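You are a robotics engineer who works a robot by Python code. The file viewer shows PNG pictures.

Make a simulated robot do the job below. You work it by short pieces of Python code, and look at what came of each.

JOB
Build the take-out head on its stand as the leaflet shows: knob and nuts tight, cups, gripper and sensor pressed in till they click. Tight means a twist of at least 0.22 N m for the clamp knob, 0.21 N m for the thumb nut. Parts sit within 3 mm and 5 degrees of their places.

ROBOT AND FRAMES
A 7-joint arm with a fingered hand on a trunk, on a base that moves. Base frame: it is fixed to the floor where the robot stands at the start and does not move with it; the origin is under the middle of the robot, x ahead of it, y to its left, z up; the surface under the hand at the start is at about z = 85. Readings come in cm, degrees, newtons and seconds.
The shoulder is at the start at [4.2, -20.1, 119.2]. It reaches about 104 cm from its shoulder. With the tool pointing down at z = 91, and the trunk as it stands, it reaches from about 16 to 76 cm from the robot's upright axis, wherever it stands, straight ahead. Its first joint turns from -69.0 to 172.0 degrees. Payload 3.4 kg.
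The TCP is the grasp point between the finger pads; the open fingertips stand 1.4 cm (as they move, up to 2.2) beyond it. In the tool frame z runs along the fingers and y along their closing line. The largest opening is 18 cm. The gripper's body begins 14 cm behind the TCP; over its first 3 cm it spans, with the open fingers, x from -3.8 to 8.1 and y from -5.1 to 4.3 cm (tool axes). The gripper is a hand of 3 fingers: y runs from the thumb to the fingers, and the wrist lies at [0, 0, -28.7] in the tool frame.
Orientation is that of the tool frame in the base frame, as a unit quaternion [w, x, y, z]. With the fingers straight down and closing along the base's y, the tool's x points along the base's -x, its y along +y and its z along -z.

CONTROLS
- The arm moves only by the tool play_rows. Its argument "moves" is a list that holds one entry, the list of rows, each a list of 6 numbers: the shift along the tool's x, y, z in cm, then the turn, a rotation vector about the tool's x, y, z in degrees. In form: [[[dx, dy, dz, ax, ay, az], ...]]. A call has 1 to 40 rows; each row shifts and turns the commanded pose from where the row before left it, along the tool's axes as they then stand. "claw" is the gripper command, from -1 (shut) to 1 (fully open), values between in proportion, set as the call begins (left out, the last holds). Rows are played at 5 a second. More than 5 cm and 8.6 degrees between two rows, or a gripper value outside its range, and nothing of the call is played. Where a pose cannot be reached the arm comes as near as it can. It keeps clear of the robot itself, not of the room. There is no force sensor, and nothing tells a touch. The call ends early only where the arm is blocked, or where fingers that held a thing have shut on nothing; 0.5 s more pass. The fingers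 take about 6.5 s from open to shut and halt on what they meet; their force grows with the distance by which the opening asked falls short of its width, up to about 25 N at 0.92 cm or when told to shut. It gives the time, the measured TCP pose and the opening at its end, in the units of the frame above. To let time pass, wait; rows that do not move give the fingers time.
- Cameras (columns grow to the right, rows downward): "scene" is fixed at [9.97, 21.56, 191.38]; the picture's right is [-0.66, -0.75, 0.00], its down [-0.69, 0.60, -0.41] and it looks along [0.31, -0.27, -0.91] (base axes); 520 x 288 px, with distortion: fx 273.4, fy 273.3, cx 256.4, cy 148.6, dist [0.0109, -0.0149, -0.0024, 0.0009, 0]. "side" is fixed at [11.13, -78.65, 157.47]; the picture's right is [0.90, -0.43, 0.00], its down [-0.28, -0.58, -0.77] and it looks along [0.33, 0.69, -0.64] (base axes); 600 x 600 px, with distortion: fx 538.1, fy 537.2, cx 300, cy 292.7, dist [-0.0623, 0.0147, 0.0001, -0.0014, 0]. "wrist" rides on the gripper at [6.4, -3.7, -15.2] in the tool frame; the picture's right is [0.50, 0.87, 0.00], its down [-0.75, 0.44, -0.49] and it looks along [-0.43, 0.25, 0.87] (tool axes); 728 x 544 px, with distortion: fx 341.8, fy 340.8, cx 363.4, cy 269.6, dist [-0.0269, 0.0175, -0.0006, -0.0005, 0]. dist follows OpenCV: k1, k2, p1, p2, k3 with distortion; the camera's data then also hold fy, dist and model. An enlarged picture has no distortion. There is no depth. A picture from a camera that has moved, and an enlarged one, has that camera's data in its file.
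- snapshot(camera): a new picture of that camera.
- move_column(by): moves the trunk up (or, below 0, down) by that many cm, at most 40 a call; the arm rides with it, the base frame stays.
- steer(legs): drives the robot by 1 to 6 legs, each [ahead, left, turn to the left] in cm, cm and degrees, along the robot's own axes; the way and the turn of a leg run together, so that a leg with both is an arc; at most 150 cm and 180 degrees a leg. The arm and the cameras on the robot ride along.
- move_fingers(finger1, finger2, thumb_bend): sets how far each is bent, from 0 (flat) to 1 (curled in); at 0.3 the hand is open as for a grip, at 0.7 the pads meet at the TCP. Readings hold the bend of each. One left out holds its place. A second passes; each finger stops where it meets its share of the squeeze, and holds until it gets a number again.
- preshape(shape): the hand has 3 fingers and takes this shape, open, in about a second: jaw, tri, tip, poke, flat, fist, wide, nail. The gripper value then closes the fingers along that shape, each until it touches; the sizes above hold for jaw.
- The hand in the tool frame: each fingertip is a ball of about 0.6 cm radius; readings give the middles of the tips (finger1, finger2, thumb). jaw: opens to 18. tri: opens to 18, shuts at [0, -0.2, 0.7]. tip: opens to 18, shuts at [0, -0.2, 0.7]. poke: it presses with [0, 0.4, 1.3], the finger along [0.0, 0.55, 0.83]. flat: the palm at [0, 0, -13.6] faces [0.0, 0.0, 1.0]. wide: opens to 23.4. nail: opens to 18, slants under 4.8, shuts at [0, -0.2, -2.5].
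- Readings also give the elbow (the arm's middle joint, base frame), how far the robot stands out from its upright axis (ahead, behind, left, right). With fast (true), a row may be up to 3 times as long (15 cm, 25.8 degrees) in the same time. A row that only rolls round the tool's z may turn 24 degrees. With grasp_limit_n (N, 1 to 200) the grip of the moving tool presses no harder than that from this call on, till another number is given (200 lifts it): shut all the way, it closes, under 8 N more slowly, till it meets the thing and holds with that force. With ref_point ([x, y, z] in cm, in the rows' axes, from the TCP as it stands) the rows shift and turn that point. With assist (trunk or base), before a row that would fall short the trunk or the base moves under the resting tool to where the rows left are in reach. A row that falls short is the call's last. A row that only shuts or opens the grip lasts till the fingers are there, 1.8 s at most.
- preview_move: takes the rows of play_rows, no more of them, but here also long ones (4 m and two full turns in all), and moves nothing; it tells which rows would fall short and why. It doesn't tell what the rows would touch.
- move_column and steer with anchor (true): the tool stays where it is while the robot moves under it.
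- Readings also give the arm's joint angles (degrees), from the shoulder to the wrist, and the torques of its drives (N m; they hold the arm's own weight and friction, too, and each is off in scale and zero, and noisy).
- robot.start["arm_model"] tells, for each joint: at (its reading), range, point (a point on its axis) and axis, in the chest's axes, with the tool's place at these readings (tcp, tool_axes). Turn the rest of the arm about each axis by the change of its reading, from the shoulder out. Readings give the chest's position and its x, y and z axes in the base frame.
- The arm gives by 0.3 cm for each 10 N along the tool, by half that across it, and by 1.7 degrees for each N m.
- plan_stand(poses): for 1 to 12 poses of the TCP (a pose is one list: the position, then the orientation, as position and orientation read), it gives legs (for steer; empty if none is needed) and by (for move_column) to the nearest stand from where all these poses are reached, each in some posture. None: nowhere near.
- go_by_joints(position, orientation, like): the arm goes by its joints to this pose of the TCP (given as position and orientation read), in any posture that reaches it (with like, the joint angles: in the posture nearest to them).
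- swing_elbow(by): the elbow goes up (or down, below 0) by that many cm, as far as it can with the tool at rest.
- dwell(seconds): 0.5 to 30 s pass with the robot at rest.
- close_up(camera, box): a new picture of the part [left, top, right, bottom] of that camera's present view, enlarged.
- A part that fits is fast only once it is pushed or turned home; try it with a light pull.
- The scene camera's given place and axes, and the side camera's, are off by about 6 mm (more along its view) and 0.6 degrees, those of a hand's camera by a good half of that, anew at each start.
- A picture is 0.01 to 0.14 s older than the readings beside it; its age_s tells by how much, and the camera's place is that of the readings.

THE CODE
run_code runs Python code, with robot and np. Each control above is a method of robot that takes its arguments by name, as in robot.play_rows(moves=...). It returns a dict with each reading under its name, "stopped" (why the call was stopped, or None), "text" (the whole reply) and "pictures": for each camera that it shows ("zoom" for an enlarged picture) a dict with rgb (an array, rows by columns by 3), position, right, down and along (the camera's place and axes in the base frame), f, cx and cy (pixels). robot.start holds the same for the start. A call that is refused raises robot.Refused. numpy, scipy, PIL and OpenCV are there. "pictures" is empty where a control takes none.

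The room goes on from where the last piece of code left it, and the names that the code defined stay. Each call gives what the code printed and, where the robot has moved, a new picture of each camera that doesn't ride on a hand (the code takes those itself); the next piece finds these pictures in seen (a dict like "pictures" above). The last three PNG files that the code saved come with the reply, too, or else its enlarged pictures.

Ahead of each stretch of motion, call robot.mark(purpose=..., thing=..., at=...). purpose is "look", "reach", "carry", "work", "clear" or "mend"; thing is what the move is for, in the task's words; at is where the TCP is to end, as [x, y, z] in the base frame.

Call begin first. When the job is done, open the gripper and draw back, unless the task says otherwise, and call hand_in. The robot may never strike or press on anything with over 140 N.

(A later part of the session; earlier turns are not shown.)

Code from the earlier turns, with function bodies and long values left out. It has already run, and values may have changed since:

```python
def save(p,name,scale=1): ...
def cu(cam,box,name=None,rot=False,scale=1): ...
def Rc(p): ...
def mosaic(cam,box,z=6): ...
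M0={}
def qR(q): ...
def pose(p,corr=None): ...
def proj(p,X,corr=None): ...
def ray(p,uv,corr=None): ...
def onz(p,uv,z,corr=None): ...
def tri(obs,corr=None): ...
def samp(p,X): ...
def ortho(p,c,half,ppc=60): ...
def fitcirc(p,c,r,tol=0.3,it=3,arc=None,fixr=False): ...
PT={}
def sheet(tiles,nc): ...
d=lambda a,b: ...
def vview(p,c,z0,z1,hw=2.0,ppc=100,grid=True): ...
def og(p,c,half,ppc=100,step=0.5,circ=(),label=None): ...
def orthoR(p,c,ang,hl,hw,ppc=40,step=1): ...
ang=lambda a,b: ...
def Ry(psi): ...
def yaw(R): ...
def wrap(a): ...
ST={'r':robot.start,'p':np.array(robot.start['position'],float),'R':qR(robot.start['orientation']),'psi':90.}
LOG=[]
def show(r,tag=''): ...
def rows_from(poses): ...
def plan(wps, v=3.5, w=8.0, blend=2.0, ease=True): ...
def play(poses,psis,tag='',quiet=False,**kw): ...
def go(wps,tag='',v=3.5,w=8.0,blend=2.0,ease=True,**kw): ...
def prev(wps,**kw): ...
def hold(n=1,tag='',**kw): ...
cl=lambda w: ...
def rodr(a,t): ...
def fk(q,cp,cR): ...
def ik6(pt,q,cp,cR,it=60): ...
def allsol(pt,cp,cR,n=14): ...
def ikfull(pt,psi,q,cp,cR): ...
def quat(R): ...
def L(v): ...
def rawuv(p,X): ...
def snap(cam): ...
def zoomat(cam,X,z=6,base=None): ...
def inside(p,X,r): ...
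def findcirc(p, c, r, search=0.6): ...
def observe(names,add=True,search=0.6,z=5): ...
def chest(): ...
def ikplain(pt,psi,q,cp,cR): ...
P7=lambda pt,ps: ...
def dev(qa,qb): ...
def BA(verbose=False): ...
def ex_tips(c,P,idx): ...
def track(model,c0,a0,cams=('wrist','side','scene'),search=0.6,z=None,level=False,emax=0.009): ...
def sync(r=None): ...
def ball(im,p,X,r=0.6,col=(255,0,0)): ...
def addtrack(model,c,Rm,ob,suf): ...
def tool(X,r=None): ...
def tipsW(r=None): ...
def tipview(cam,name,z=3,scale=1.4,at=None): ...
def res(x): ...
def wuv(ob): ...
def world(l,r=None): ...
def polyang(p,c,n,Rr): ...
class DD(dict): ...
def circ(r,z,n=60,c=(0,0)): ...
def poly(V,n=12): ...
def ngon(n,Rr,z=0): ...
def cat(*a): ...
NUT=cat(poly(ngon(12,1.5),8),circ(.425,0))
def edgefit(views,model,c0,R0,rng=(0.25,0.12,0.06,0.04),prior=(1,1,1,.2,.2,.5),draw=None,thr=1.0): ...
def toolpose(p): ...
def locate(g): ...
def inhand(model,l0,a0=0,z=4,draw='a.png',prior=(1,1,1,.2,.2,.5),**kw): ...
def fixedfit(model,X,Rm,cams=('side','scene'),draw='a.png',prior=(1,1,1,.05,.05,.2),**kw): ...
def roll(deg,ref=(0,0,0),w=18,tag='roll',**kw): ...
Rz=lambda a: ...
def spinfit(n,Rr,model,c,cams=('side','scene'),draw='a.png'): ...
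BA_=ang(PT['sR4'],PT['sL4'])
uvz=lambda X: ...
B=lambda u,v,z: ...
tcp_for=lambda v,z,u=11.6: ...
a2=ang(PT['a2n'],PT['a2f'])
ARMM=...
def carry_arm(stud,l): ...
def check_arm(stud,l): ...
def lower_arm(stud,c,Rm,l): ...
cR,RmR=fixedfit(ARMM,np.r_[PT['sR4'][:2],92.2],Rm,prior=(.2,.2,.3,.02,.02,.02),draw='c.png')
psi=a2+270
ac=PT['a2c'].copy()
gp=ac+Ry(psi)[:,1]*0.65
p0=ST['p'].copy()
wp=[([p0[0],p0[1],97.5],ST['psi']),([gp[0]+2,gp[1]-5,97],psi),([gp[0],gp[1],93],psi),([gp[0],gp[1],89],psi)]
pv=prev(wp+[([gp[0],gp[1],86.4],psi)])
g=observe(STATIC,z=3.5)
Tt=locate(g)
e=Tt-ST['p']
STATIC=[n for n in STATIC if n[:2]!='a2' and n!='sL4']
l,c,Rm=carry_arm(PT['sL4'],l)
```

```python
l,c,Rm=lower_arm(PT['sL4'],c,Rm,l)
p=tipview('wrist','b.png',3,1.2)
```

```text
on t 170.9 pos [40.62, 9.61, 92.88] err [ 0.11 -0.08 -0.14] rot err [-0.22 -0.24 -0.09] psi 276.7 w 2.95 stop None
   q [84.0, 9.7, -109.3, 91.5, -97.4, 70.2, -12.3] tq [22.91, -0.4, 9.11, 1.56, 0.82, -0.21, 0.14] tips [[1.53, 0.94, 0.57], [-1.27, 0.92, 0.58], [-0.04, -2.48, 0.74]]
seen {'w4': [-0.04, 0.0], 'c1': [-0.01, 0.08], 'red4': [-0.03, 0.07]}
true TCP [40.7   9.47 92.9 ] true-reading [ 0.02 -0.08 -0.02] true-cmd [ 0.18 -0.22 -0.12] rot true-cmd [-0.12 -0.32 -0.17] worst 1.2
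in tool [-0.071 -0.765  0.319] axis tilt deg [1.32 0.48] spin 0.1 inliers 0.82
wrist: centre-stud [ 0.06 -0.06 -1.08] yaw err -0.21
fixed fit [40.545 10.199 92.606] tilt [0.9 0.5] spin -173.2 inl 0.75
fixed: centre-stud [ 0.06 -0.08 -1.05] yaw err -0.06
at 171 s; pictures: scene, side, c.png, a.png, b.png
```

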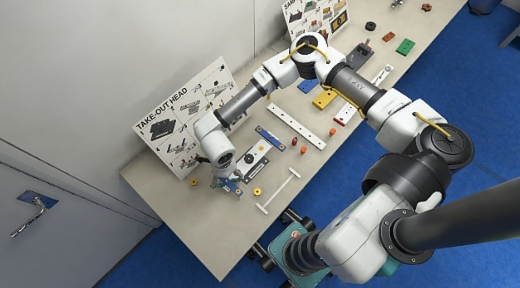

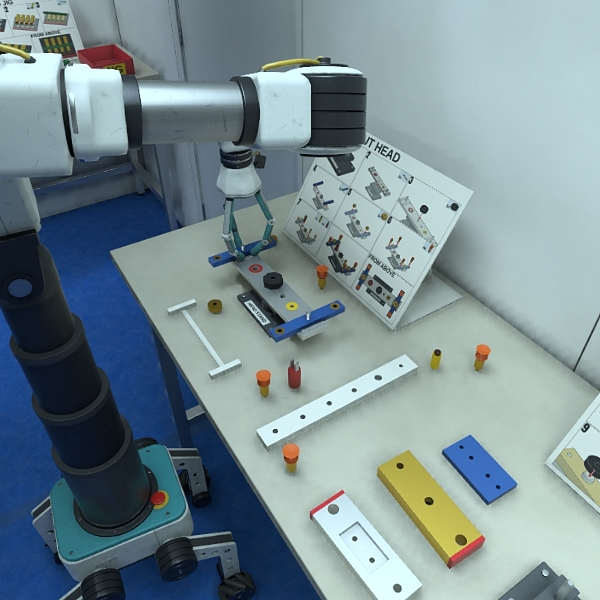

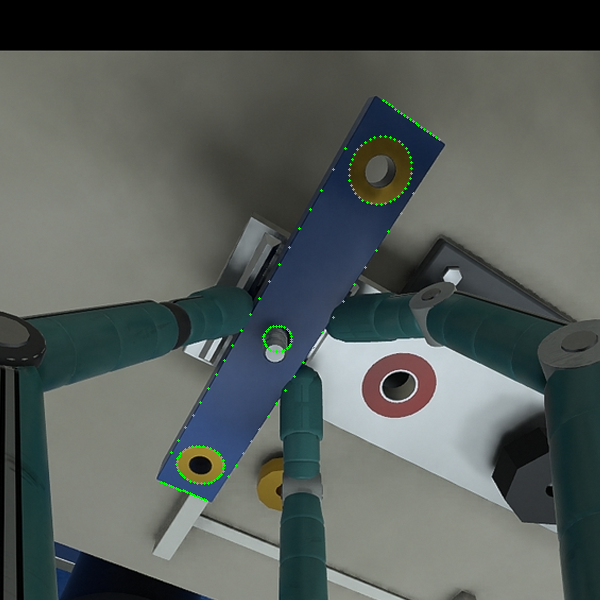

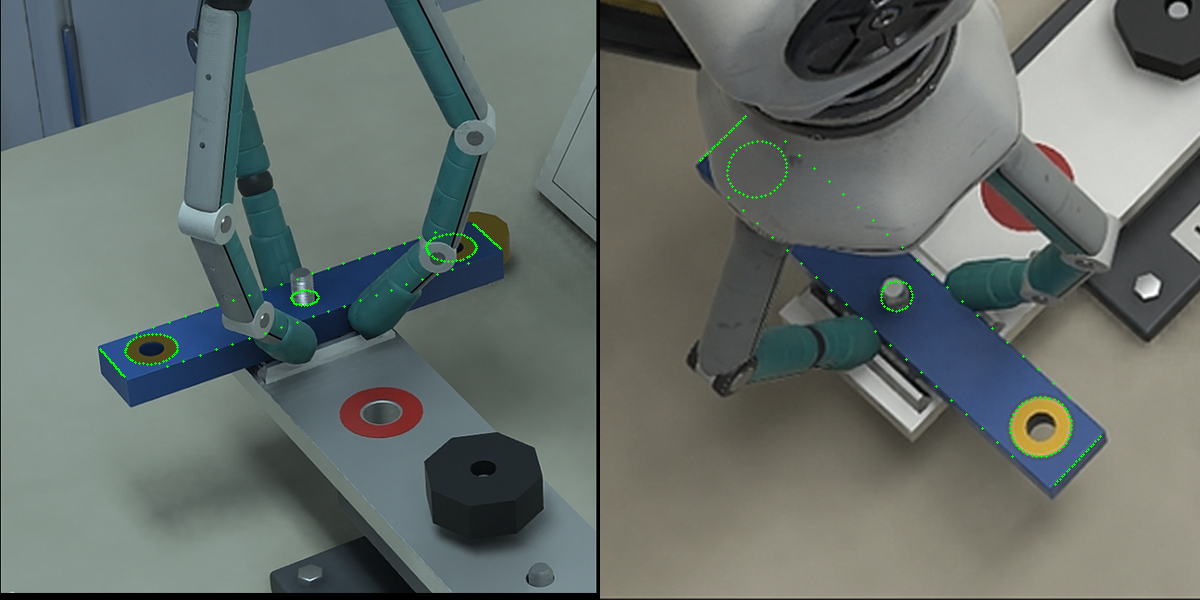

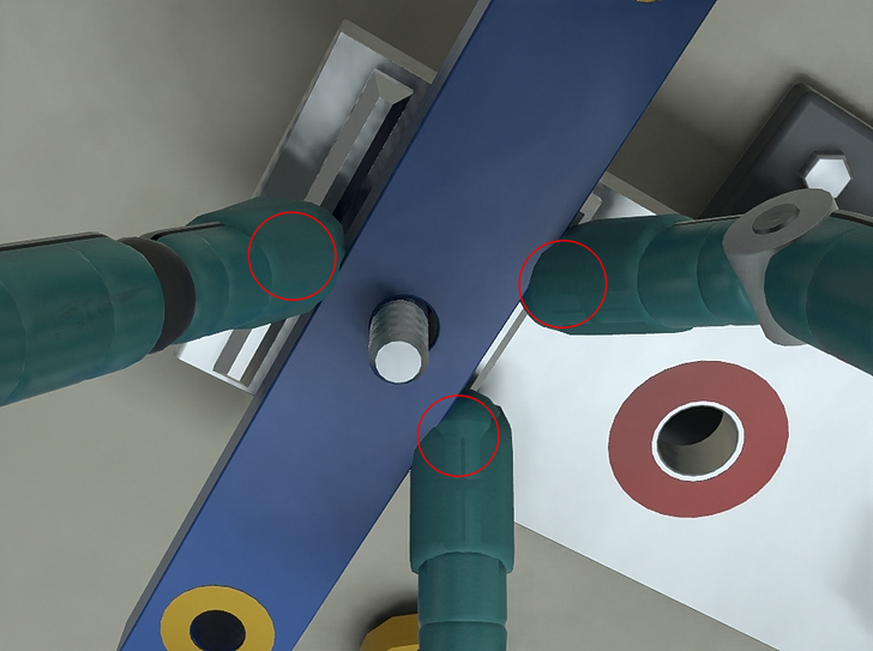

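```python
robot.mark(purpose='clear',thing='second cross arm',at=L(ST['p']+[0,0,4]))
hold(1,'open',claw=cl(4.8))
cL,RmL=fixedfit(ARMM,np.r_[PT['sL4'][:2],92.2],Rm,prior=(.2,.2,.3,.02,.02,.02),draw='c.png'); print(cL-PT['sL4'])
def bestspin(vs,model,c,n,prior=(.2,.2,.1,.01,.01,1),rng=(0.2,0.1,0.05)):
    os_=[edgefit(vs,model,c,Rz(a),rng=rng,prior=prior) for a in np.arange(0,360/n,360/n/4)]; o=max(os_,key=lambda o:o[2]); return o[0],ang([0,0],o[1][:2,0])%(360/n),o[2]
print(bestspin([M0['scene'],M0['wrist']],NUT,PT['nutB'],12))
X=B(6.9,-10.2,86.58); vs=[zoomat('side',X),zoomat('scene',X)]; X=findcirc(vs[1],X,.425,1.0)[0]; nA=bestspin(vs,NUT,X,12); print(nA,uvz(nA[0]))
LF=[onz(M0['scene'],uv,85.0) for uv in [(37,720),(459,326)]]; print(LF)
st=dict(robot.start['pictures']['side']); top=tri([(M0['scene'],(299,3)),(M0['side'],(1237/.6,2/.6))]); print(top)
```

```text
open t 172.8 pos [40.78, 9.61, 92.98] err [ 0.27 -0.08 -0.04] rot err [-0.22 -0.24 -0.09] psi 276.7 w 4.81 stop None
   q [84.1, 9.6, -109.2, 91.4, -97.4, 70.3, -12.4] tq [22.59, -1.21, 9.22, 1.74, 0.92, -0.04, 0.08] tips [[2.64, 1.54, 0.66], [-2.58, 1.64, 0.66], [0.09, -3.06, 0.68]]
fixed fit [40.54  10.22  92.167] tilt [ 0.2 -0.1] spin -173.4 inl 0.69
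[ 0.05692655 -0.06434756 -1.48726006]
(array([50.90189273, 19.69064723, 86.59216374]), np.float64(13.37921165326696), np.float64(0.9839743589743589))
(array([31.15360447,  2.99648291, 86.56969627]), np.float64(15.572592125215326), np.float64(1.0)) [  6.39244815 -10.13442518  86.56969627]
[array([55.38218169, 23.06711678, 85.        ]), array([ 60.21394842, -18.70969195,  85.        ])]
[ 73.21698911 -17.36099289 107.6304831 ]
at 173 s; pictures: scene, side, c.png
```

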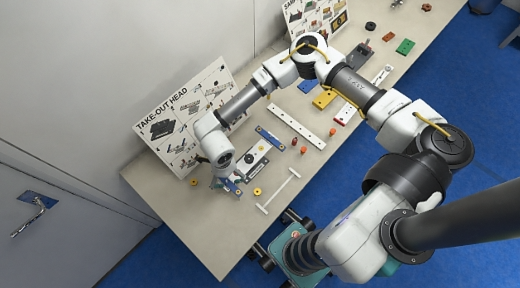

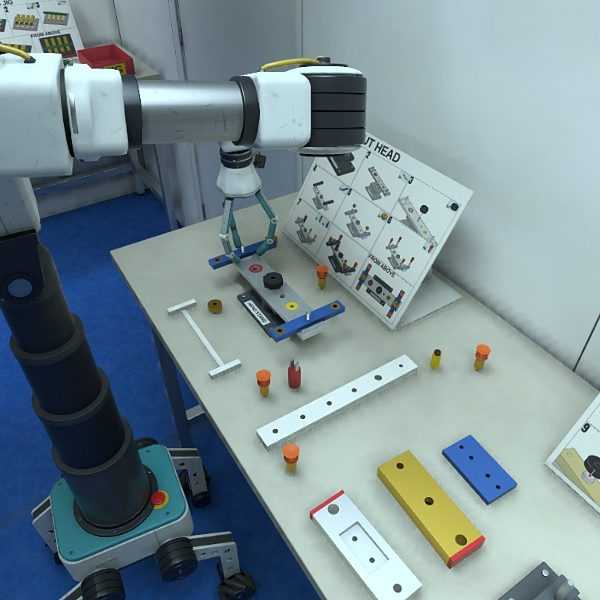

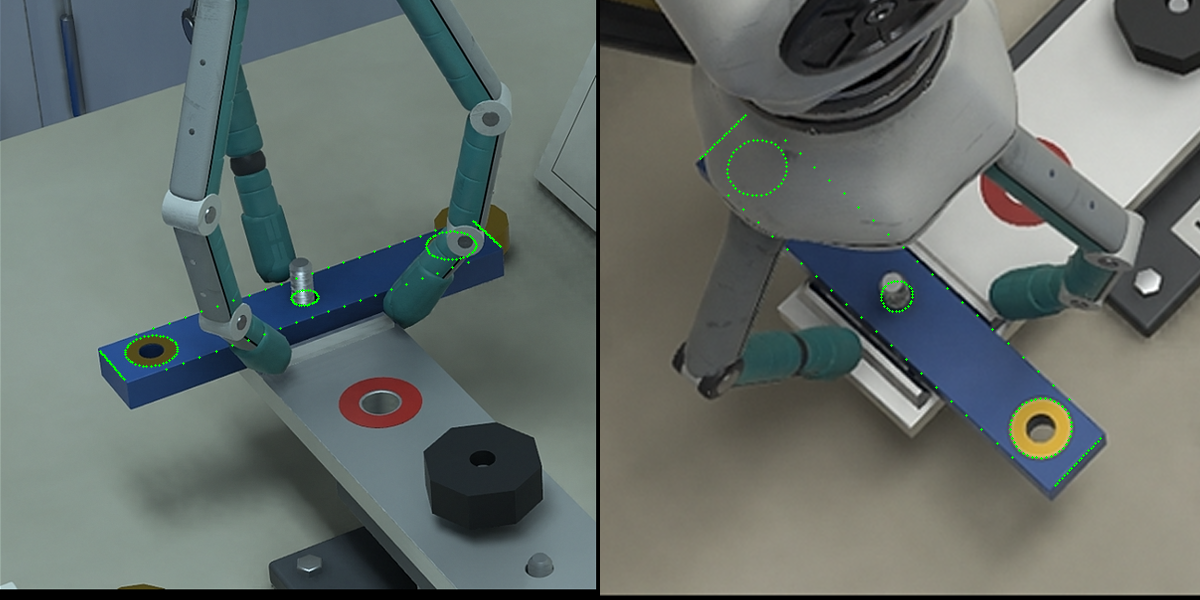

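```python
nb=PT['nutB'].copy(); psi=373.4; p0=ST['p'].copy()
robot.mark(purpose='reach',thing='thumb nut',at=L([nb[0],nb[1],86.68]))
wp=[([p0[0],p0[1],95.2],ST['psi']),([p0[0]+1,p0[1]+1,96.8],ST['psi']+12),([nb[0]-.6,nb[1]-.4,95.5],psi-14),([nb[0],nb[1],89],psi)]
pv=prev(wp+[([nb[0],nb[1],86.5],psi)]); assert 'would fall short' not in pv
go(wp,'tonut',v=2.5,w=8.3)
g=observe(STATIC,z=3.5); Tt=locate(g)
def lookat(model,X,a,**kw):
    T,R=ST['true']; return inhand(model,R.T@(X-T),a0=a-(ST['psi']-90),**kw)
l,Rl=lookat(NUT,nb,13.4,prior=(.3,.3,.1,.01,.01,.1))
p=tipview('side','b.png',5,1.3)
```

```text
16 every row is in reach
fingertips at the last pose, as now bent (base frame): [[51.9, 22.5, 85.7], [53.2, 17.5, 85.7], [48.1, 18.9, 85.7]]
tonut t 176.5 pos [50.96, 19.73, 88.84] err [ 0.07  0.04 -0.16] rot err [-0.25  0.05  0.09] psi 373.4 w 4.81 stop None
   q [76.8, -8.5, -107.0, 52.1, -91.6, 70.4, -130.5] tq [24.85, -3.23, 6.9, 1.23, 0.89, 0.02, 0.1] tips [[2.64, 1.54, 0.66], [-2.58, 1.64, 0.66], [0.09, -3.06, 0.68]]
seen {'nutB': [-0.11, -0.03]}
true TCP [50.92 19.65 88.86] true-reading [0.11 0.04 0.01] true-cmd [ 0.03 -0.04 -0.14] rot true-cmd [-0.2   0.12 -0.05] worst 1.5
in tool [ 0.065 -0.02   2.247] axis tilt deg [-0.08 -0.04] spin 89.3 inliers 0.99
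at 177 s; pictures: scene, side, a.png, b.png
```

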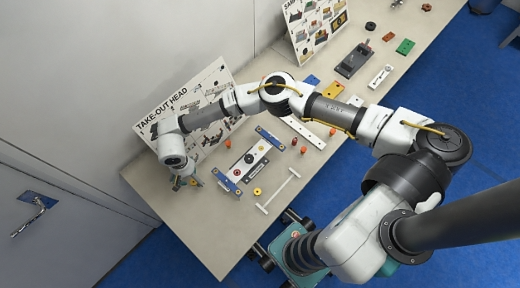

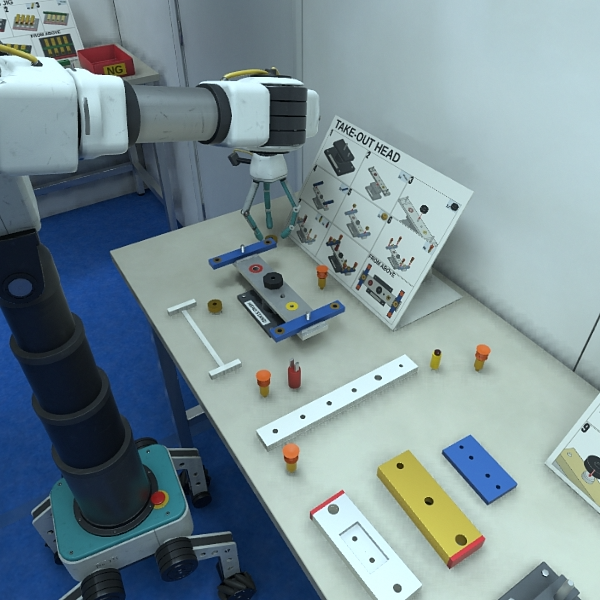

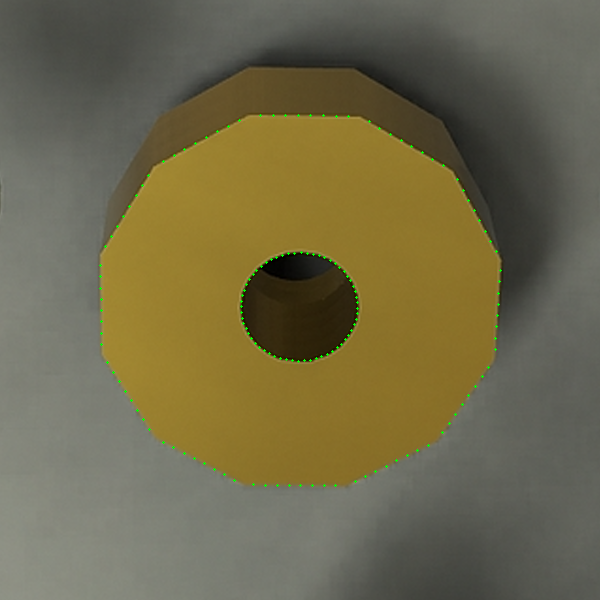

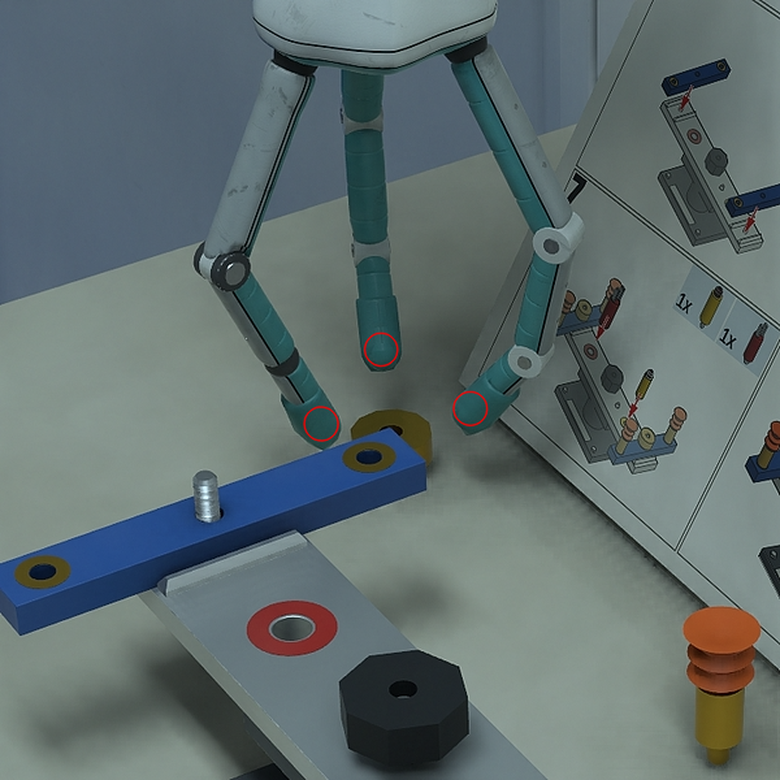

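```python
def pick_nut(l,stud,ps,via=None):
    go([(ST['p']+ST['R']@(l-[0,0,0.04]),ST['psi'])],'down',v=1.0)
    hold(2,'close',claw=-1,grasp_limit_n=8)
    l,Rl=inhand(NUT,[0,0,0.03],rng=(0.35,0.2,0.1,0.05))
    assert abs(l).max()<0.4
    p0=ST['p'].copy(); tg=np.r_[stud[:2],95.68]-Ry(ps)@l; d=(tg-p0)*[1,1,0]; d/=np.linalg.norm(d); ps0=ST['psi']
    robot.mark(purpose='carry',thing='thumb nut onto the stud',at=L(tg-[0,0,1.5]))
    go([([p0[0],p0[1],93],ps0+(ps-ps0)*.1),(np.r_[(p0+2*d)[:2],96.9],ps0+(ps-ps0)*.35),([tg[0],tg[1],96.9],ps-2),(tg,ps)],'carry',v=2.2,w=8.3)
    return check_nut(stud,l)
def check_nut(stud,l,a0=0):
    g=observe(STATIC,z=3.5); Tt=locate(g)
    l,Rl=inhand(NUT,l,a0=a0,draw='b.png'); X=Tt+ST['true'][1]@l; Rm=ST['true'][1]@Rl; print('wrist: top-stud',(X-stud).round(2),'bottom',(X-1.6*Rm[:,2]-stud).round(2))
    c,Rm2=fixedfit(NUT,X,Rm,prior=(.2,.2,.2,.02,.02,.05)); print('fixed: top-stud',(c-stud).round(2))
    return l,c,Rm
STATIC.remove('nutB')
l,c,Rm=pick_nut(l,PT['sL4'],424.)
```

```text
down t 178.0 pos [50.86, 19.72, 86.68] err [ 0.   -0.03 -0.11] rot err [-0.16 -0.02 -0.08] psi 373.4 w 4.81 stop None
   q [74.8, -9.3, -107.7, 49.5, -92.3, 69.0, -131.7] tq [24.13, -3.75, 6.89, 1.24, 0.83, -0.11, 0.1] tips [[2.64, 1.54, 0.66], [-2.58, 1.64, 0.66], [0.09, -3.06, 0.68]]
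close t 179.6 pos [50.97, 19.62, 86.72] err [ 0.11 -0.13 -0.07] rot err [-0.16 -0.02 -0.08] psi 373.4 w 2.56 stop None
   q [74.7, -9.3, -107.7, 49.5, -92.3, 68.9, -131.7] tq [24.85, -3.35, 6.63, 1.23, 0.92, -0.07, 0.11] tips [[1.67, 1.09, 0.78], [-1.62, 0.82, 0.72], [-0.04, -1.9, 0.72]]
in tool [0.062 0.016 0.016] axis tilt deg [0.62 0.78] spin -1.0 inliers 0.99
carry t 182.7 pos [40.64, 10.11, 95.55] err [ 0.11 -0.13 -0.15] rot err [-0.22  0.05 -0.13] psi 424.0 w 2.56 stop None
   q [86.8, 9.2, -108.4, 92.3, -94.3, 71.5, -159.5] tq [22.65, -0.95, 8.89, 1.71, 1.04, 0.02, 0.07] tips [[1.6, 1.0, 0.8], [-1.62, 0.82, 0.72], [-0.04, -1.9, 0.72]]
seen {'pin': [-0.03, -0.05], 'c1': [-0.04, -0.04], 'yel4': [-0.04, -0.04]}
true TCP [40.55 10.07 95.65] true-reading [ 0.03  0.05 -0.  ] true-cmd [ 0.02 -0.17 -0.05] rot true-cmd [-0.15  0.19 -0.16] worst 0.7
in tool [0.039 0.027 0.023] axis tilt deg [-0.02  0.77] spin -0.3 inliers 0.94
wrist: top-stud [ 0.05 -0.17  1.97] bottom [ 0.03 -0.19  0.37]
fixed fit [40.556 10.113 95.559] tilt [0.4 0.6] spin -26.3 inl 0.87
fixed: top-stud [ 0.07 -0.17  1.9 ]
at 183 s; pictures: scene, side, b.png, a.png
```

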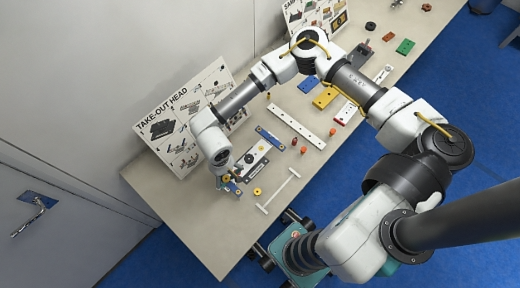

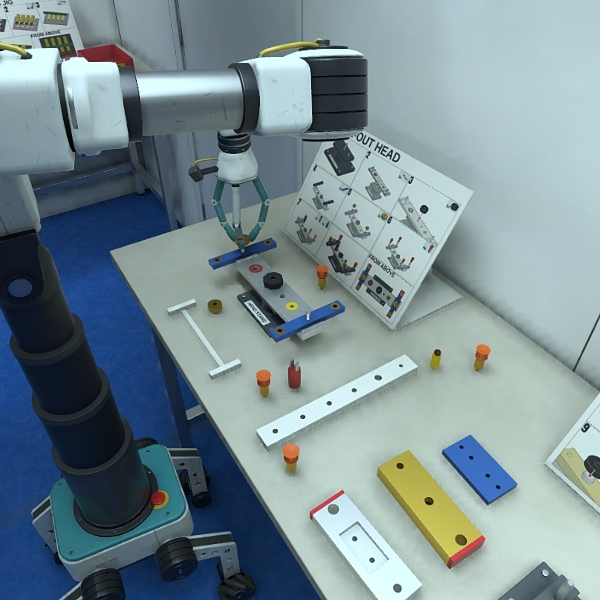

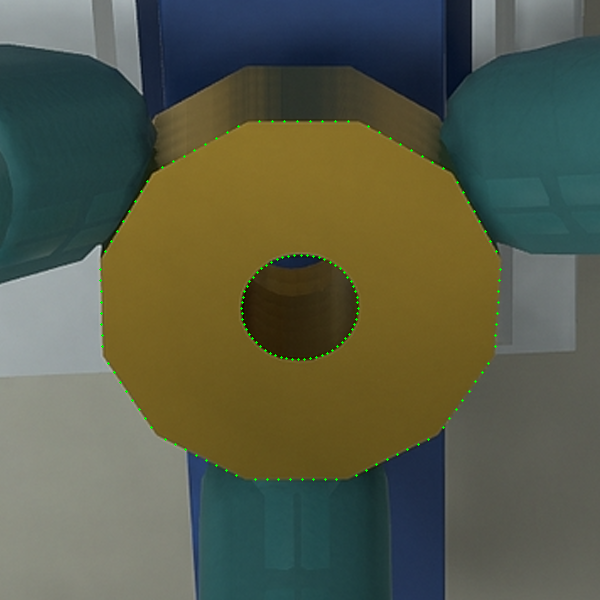

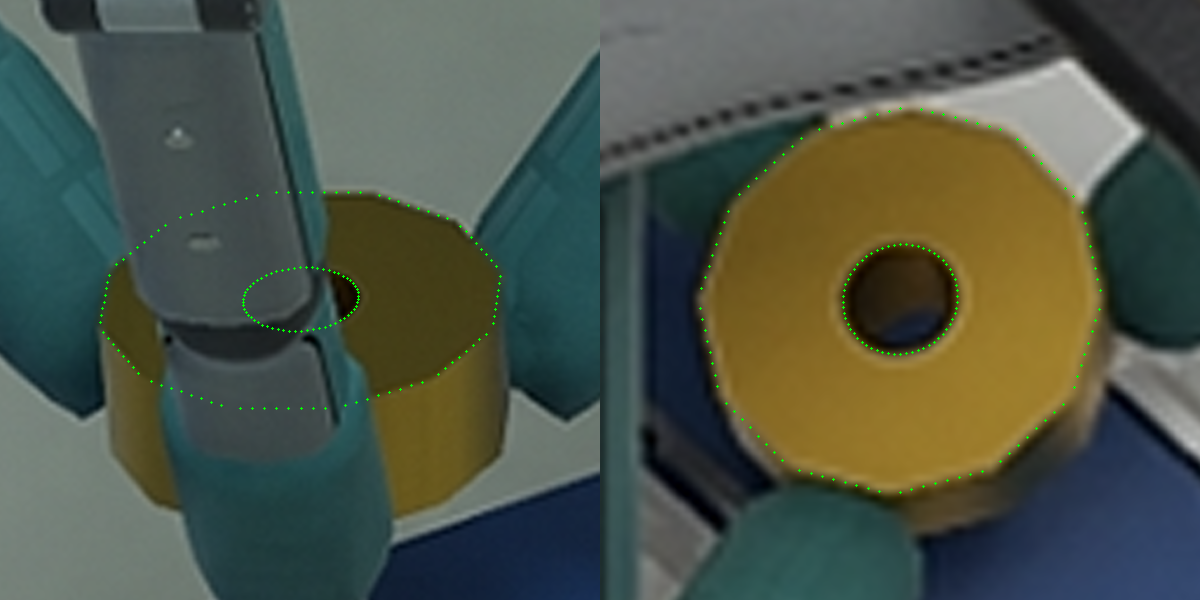

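```python
def start_nut(stud,l,c,Rm):
    d=np.r_[(stud-(c-1.6*Rm[:,2]))[:2],0]; p0=ST['p'].copy(); ps=ST['psi']
    go([(p0+d+[0,0,-0.08],ps),(p0+d+[0,0,94.8-c[2]],ps)],'on',v=0.2,blend=0.08)
    l,c,Rm=check_nut(stud,l)
    assert c[2]<94.92
    go([(ST['p']+np.r_[(stud-c)[:2]*0.7,93.97-c[2]],ps)],'on',v=0.25)
    return check_nut(stud,l)
l,c,Rm=start_nut(PT['sL4'],l,c,Rm)
```

```text
on t 184.4 pos [40.57, 10.39, 94.79] err [ 0.1  -0.05 -0.15] rot err [-0.31  0.19 -0.13] psi 424.0 w 2.56 stop None
   q [86.0, 8.7, -108.8, 91.6, -94.9, 71.0, -159.5] tq [22.61, 0.0, 8.73, 1.61, 0.92, -0.16, 0.07] tips [[1.6, 1.0, 0.8], [-1.62, 0.82, 0.72], [-0.04, -1.9, 0.72]]
seen {'pin': [-0.03, 0.08], 'yel4': [-0.05, 0.13]}
true TCP [40.48 10.29 94.79] true-reading [-0.02  0.01  0.09] true-cmd [ 0.01 -0.14 -0.15] rot true-cmd [-0.2   0.18 -0.22] worst 1.3
in tool [0.04  0.025 0.017] axis tilt deg [-0.1   0.83] spin -0.3 inliers 0.92
wrist: top-stud [-0.03  0.05  1.12] bottom [-0.05  0.03 -0.48]
fixed fit [40.464 10.344 94.709] tilt [0.6 0.8] spin -26.6 inl 0.87
fixed: top-stud [-0.02  0.06  1.05]
on t 185.5 pos [40.54, 10.33, 94.15] err [ 0.05 -0.07 -0.05] rot err [-0.2   0.16 -0.13] psi 424.0 w 2.57 stop None
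   q [85.5, 8.6, -109.1, 91.0, -95.3, 70.6, -159.7] tq [22.4, 0.32, 8.26, 1.4, 0.44, -0.23, 0.07] tips [[1.6, 1.0, 0.8], [-1.51, 1.01, 0.71], [-0.04, -1.9, 0.72]]
seen {'pin': [-0.14, 0.08], 'c1': [-0.2, 0.03], 'yel4': [-0.15, 0.13]}
true TCP [40.55 10.27 94.19] true-reading [0.06 0.03 0.11] true-cmd [ 0.06 -0.12 -0.01] rot true-cmd [-0.22  0.21 -0.19] worst 1.6
in tool [ 0.067 -0.015 -0.003] axis tilt deg [ 0.21 -0.24] spin -0.2 inliers 0.92
wrist: top-stud [-0.    0.01  0.54] bottom [-0.    0.   -1.06]
fixed fit [40.509 10.281 94.13 ] tilt [-0.2 -0.2] spin -26.4 inl 0.84
fixed: top-stud [ 0.03 -0.    0.48]
at 186 s; pictures: scene, side, b.png, a.png
```

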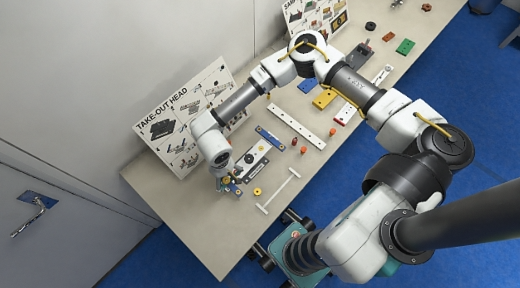

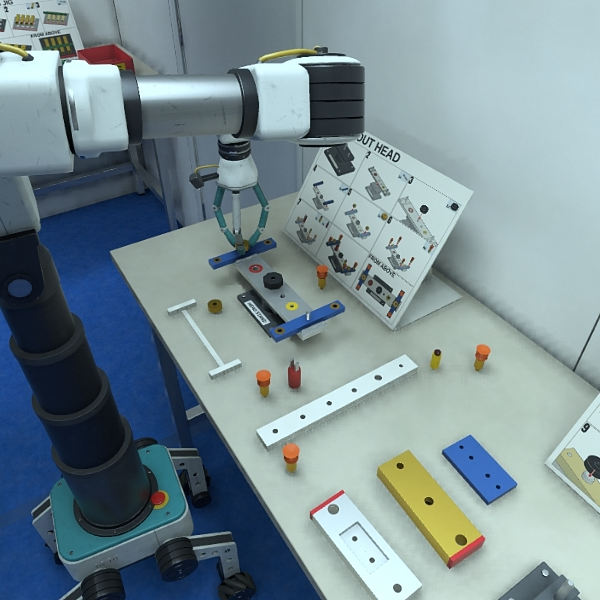

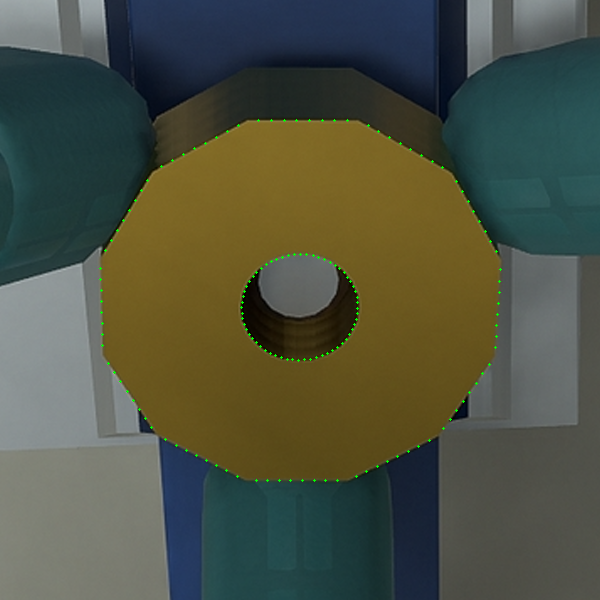

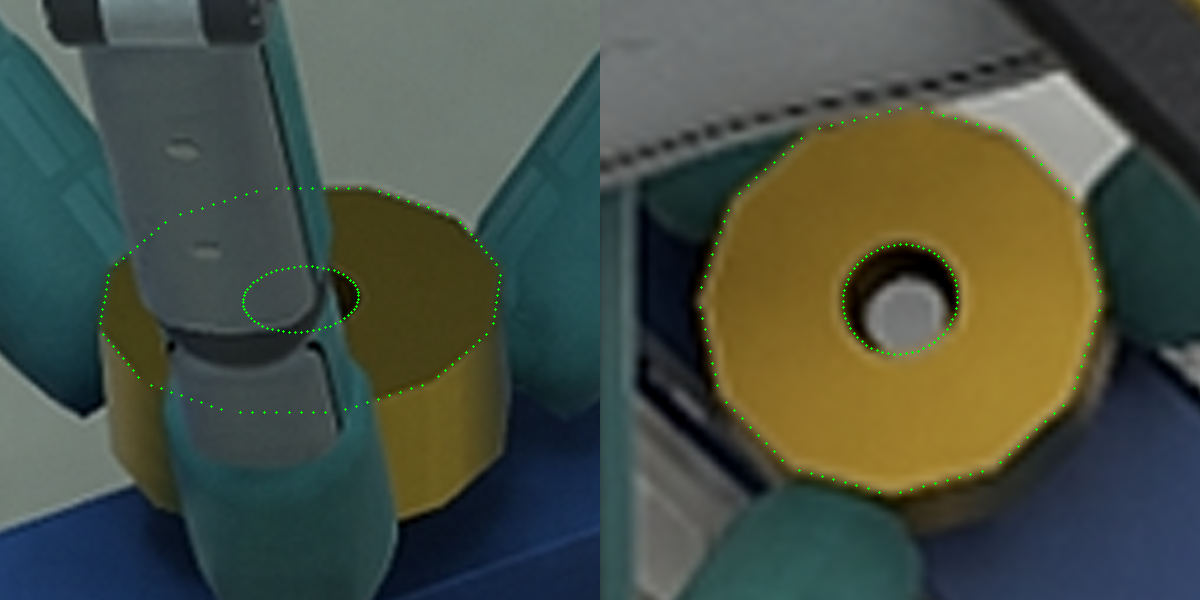

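```python
def back(deg,dz,w=23.5):
    n=int(np.ceil(deg/w))+1; sp=np.minimum(1,np.minimum(np.arange(n)+1,n-np.arange(n))/2)
    rows=[[0,0,0,0,0,float(-(deg-5)*s/sp.sum())] for s in sp]+[[0,0,float(dz),0,0,-5.]]
    r=robot.play_rows(moves=[rows]); ST.update(r=r,p=ST['p']+ST['R'][:,2]*dz,R=ST['R']@Rz(-deg),psi=ST['psi']+deg); LOG.append(('back',dict(ST))); show(r,'back')
    if r['stopped']: raise RuntimeError(r['text'])
def stroke(deg,dz,turn,force=8):
    hold(1,'open',claw=cl(4.1),quiet=True); back(deg,dz); hold(2,'close',claw=-1,grasp_limit_n=force,quiet=True); roll(turn,w=23.5)
robot.mark(purpose='work',thing='thumb nut',at=L(ST['p']-[0,0,.2]))
roll(330,w=23.5)
c,a=spinfit(12,1.5,NUT,c-[0,0,.11]); l,Rl=inhand(NUT,l,draw='b.png')
assert c[2]<94.06
stroke(330,0.05,330)
c,a=spinfit(12,1.5,NUT,c-[0,0,.11]); l,Rl=inhand(NUT,l,draw='b.png')
assert c[2]<93.95
stroke(330,0.11,330)
c,a=spinfit(12,1.5,NUT,c-[0,0,.11]); l,Rl=inhand(NUT,l,draw='b.png')
```

```text
roll t 189.3 pos [40.6, 10.41, 94.05] err [ 0.11  0.01 -0.15] rot err [-0.34 -0.01  0.13] psi 94.0 w 2.53 stop None
   q [70.7, 11.7, -90.9, 91.8, -109.4, 86.1, 166.8] tq [22.71, -2.13, 8.69, 3.96, 0.92, -0.1, 0.15] tips [[1.69, 1.04, 0.72], [-1.51, 0.94, 0.67], [-0.08, -1.86, 0.67]]
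at [40.498 10.285 94.025] spin 6.5 lag 2.5 inl 0.73
in tool [ 0.083  0.039 -0.002] axis tilt deg [ 0.1  -0.01] spin 2.2 inliers 0.91
back t 194.5 pos [40.61, 10.41, 94.0] err [ 0.12  0.01 -0.15] rot err [-0.33  0.08  0.12] psi 424.0 w 4.07 stop None
   q [85.4, 8.5, -109.2, 91.0, -95.4, 70.6, -159.8] tq [22.31, -1.17, 8.7, 1.57, 1.03, 0.02, 0.08] tips [[2.33, 1.26, 0.81], [-2.22, 1.46, 0.68], [-0.06, -2.65, 0.77]]
roll t 199.6 pos [40.57, 10.38, 93.98] err [ 0.08 -0.02 -0.17] rot err [0.11 0.12 0.13] psi 94.0 w 2.62 stop None
   q [70.4, 11.9, -90.8, 91.7, -109.5, 85.8, 166.6] tq [24.26, -0.79, 10.2, 3.5, 0.57, 0.16, 0.25] tips [[1.62, 0.9, 0.63], [-1.46, 0.84, 0.69], [-0.02, -1.9, 0.68]]
at [40.498 10.281 93.912] spin 5.9 lag 1.9 inl 0.76
in tool [ 0.055 -0.024  0.005] axis tilt deg [0.2 0.3] spin 3.0 inliers 0.92
back t 204.8 pos [40.66, 10.4, 93.87] err [ 0.17  0.   -0.17] rot err [-0.22  0.05  0.35] psi 424.0 w 4.13 stop None
   q [85.1, 8.6, -109.0, 90.9, -95.8, 70.7, -160.2] tq [22.57, -0.58, 8.61, 1.79, 1.01, -0.09, 0.1] tips [[2.39, 1.43, 0.86], [-2.34, 1.4, 0.65], [-0.01, -2.59, 0.71]]
roll t 209.9 pos [40.62, 10.42, 93.85] err [ 0.13  0.02 -0.19] rot err [-0.11 -0.    0.13] psi 94.0 w 2.59 stop None
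   q [70.6, 11.7, -91.2, 91.5, -109.6, 85.7, 166.6] tq [23.55, -1.43, 9.59, 3.12, 0.6, 0.44, 0.2] tips [[1.65, 1.06, 0.74], [-1.47, 0.97, 0.71], [0.04, -1.89, 0.7]]
at [40.504 10.276 93.795] spin 7.1 lag 3.1 inl 0.72
in tool [ 0.105 -0.033 -0.003] axis tilt deg [ 0.23 -0.18] spin 4.0 inliers 0.96
at 210 s; pictures: scene, side, a.png, b.png
```

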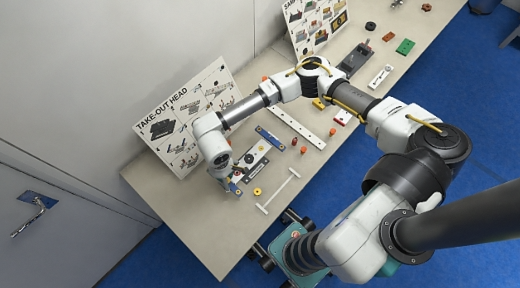

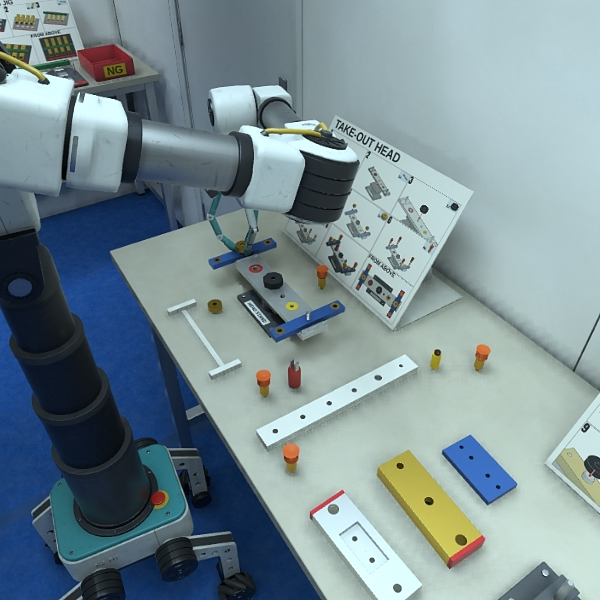

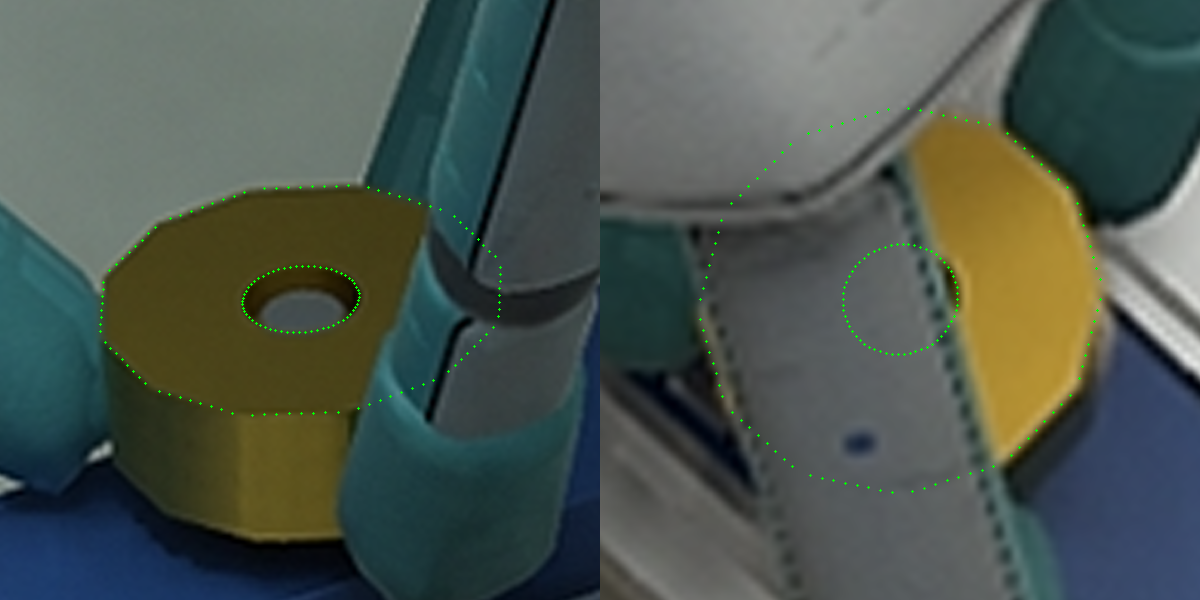

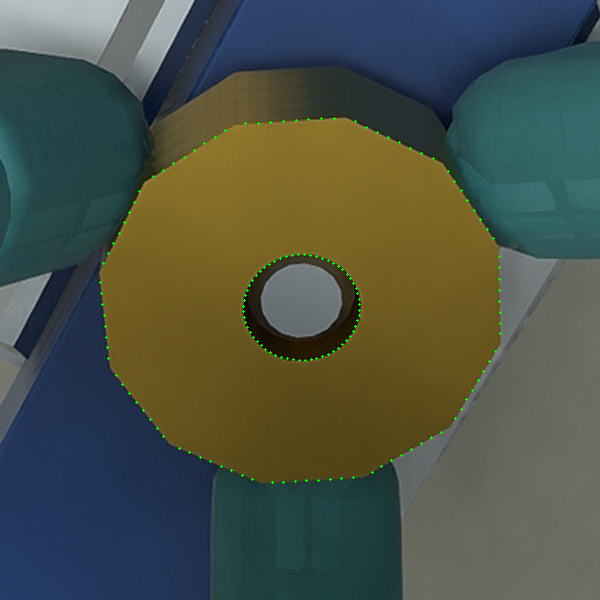

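```python
stroke(273,0.05,135,force=18)
c,a=spinfit(12,1.5,NUT,c-[0,0,.04])
roll(25,w=8)
c,a=spinfit(12,1.5,NUT,c); p=tipview('wrist','b.png',4,1)
```

```text
back t 214.6 pos [40.55, 10.29, 93.88] err [ 0.06 -0.11 -0.11] rot err [-0.26  0.23 -0.03] psi 367.0 w 3.99 stop None
   q [83.8, 9.0, -107.5, 90.9, -96.8, 72.1, -103.1] tq [22.94, -1.0, 8.88, 1.73, 1.04, 0.02, 0.09] tips [[2.45, 1.34, 0.8], [-2.33, 1.38, 0.82], [0.02, -2.67, 0.69]]
roll t 218.4 pos [40.53, 10.33, 93.74] err [ 0.04 -0.07 -0.25] rot err [-0.29  0.22 -0.07] psi 232.0 w 2.56 stop None
   q [79.1, 10.2, -101.6, 90.9, -101.3, 77.2, 31.1] tq [25.45, -0.21, 11.06, 1.2, 0.46, -0.42, 0.23] tips [[1.61, 0.86, 0.81], [-1.34, 1.12, 0.68], [0.03, -1.76, 0.57]]
at [40.574 10.31  93.722] spin 24.3 lag 2.3 inl 0.74
roll t 220.1 pos [40.56, 10.3, 93.75] err [ 0.07 -0.1  -0.24] rot err [-0.16 -0.04  0.48] psi 207.0 w 2.54 stop None
   q [78.6, 10.5, -100.9, 91.2, -102.1, 77.8, 55.8] tq [25.24, 1.18, 10.34, 1.71, 0.33, 0.41, 0.41] tips [[1.53, 0.66, 0.75], [-1.34, 1.12, 0.68], [0.03, -1.76, 0.57]]
at [40.563 10.285 93.738] spin 8.5 lag 11.5 inl 0.70
at 220 s; pictures: scene, side, a.png, b.png
```

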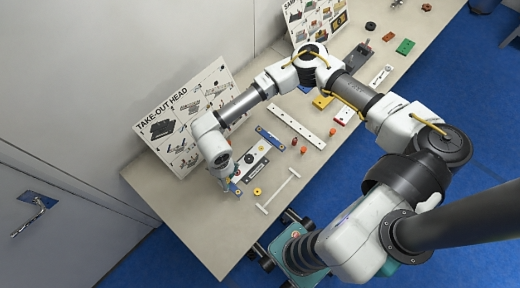

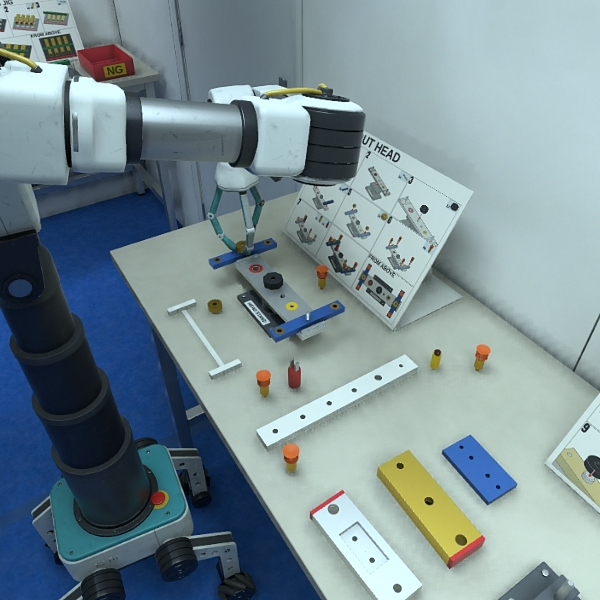

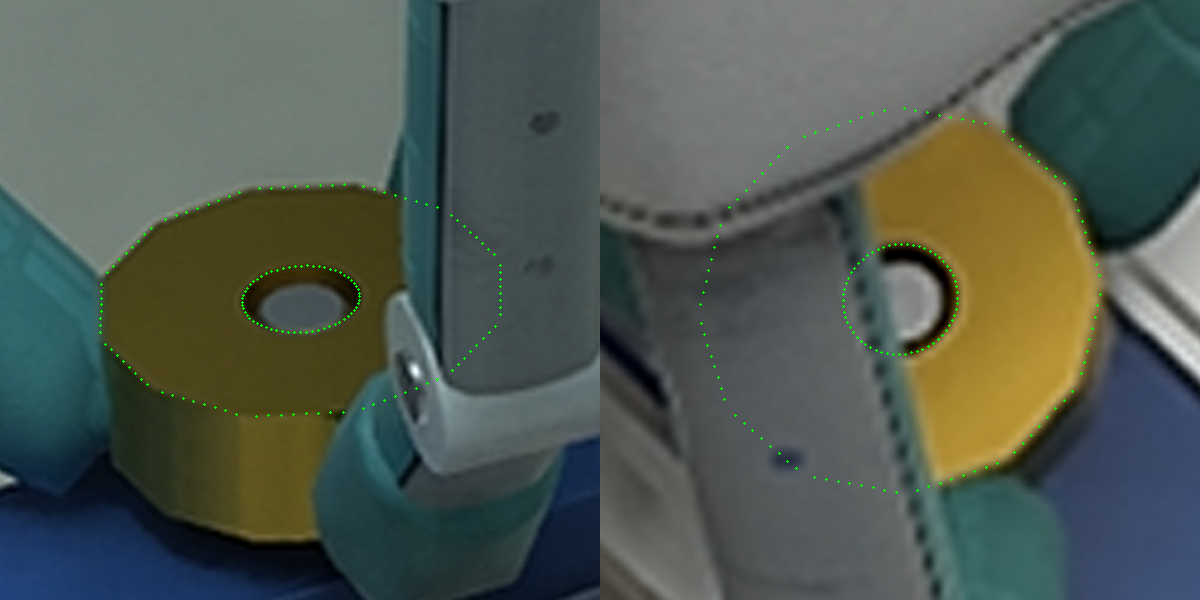

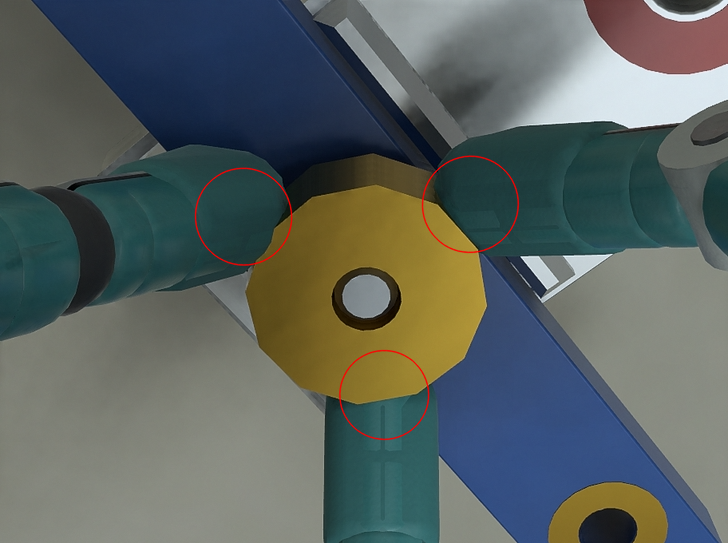

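```python
roll(15,w=6)
c,a=spinfit(12,1.5,NUT,c); p=tipview('wrist','b.png',4,1)
r=robot.dwell(seconds=0.5); ST['r']=r; show(r)
```

```text
roll t 221.5 pos [40.72, 10.19, 93.86] err [ 0.23 -0.21 -0.13] rot err [-0.18  0.14  0.09] psi 192.0 w 2.61 stop None
   q [77.7, 10.9, -99.8, 91.2, -102.8, 78.7, 70.5] tq [25.37, -2.56, 11.56, 2.21, 0.66, -0.9, 0.47] tips [[1.39, 0.57, 0.63], [-1.58, 1.2, 0.73], [0.03, -1.69, 0.57]]
at [40.565 10.282 93.73 ] spin 2.4 lag 20.4 inl 0.67
 t 222.0 pos [40.72, 10.19, 93.87] err [ 0.23 -0.21 -0.12] rot err [-0.34  0.13  0.09] psi 192.0 w 2.6 stop None
   q [77.7, 10.8, -99.8, 91.1, -102.7, 78.8, 70.5] tq [25.42, -2.44, 11.45, 2.01, 0.73, -1.02, 0.42] tips [[1.41, 0.7, 0.64], [-1.58, 1.2, 0.73], [0.03, -1.69, 0.57]]
at 222 s; pictures: scene, side, a.png, b.png
```

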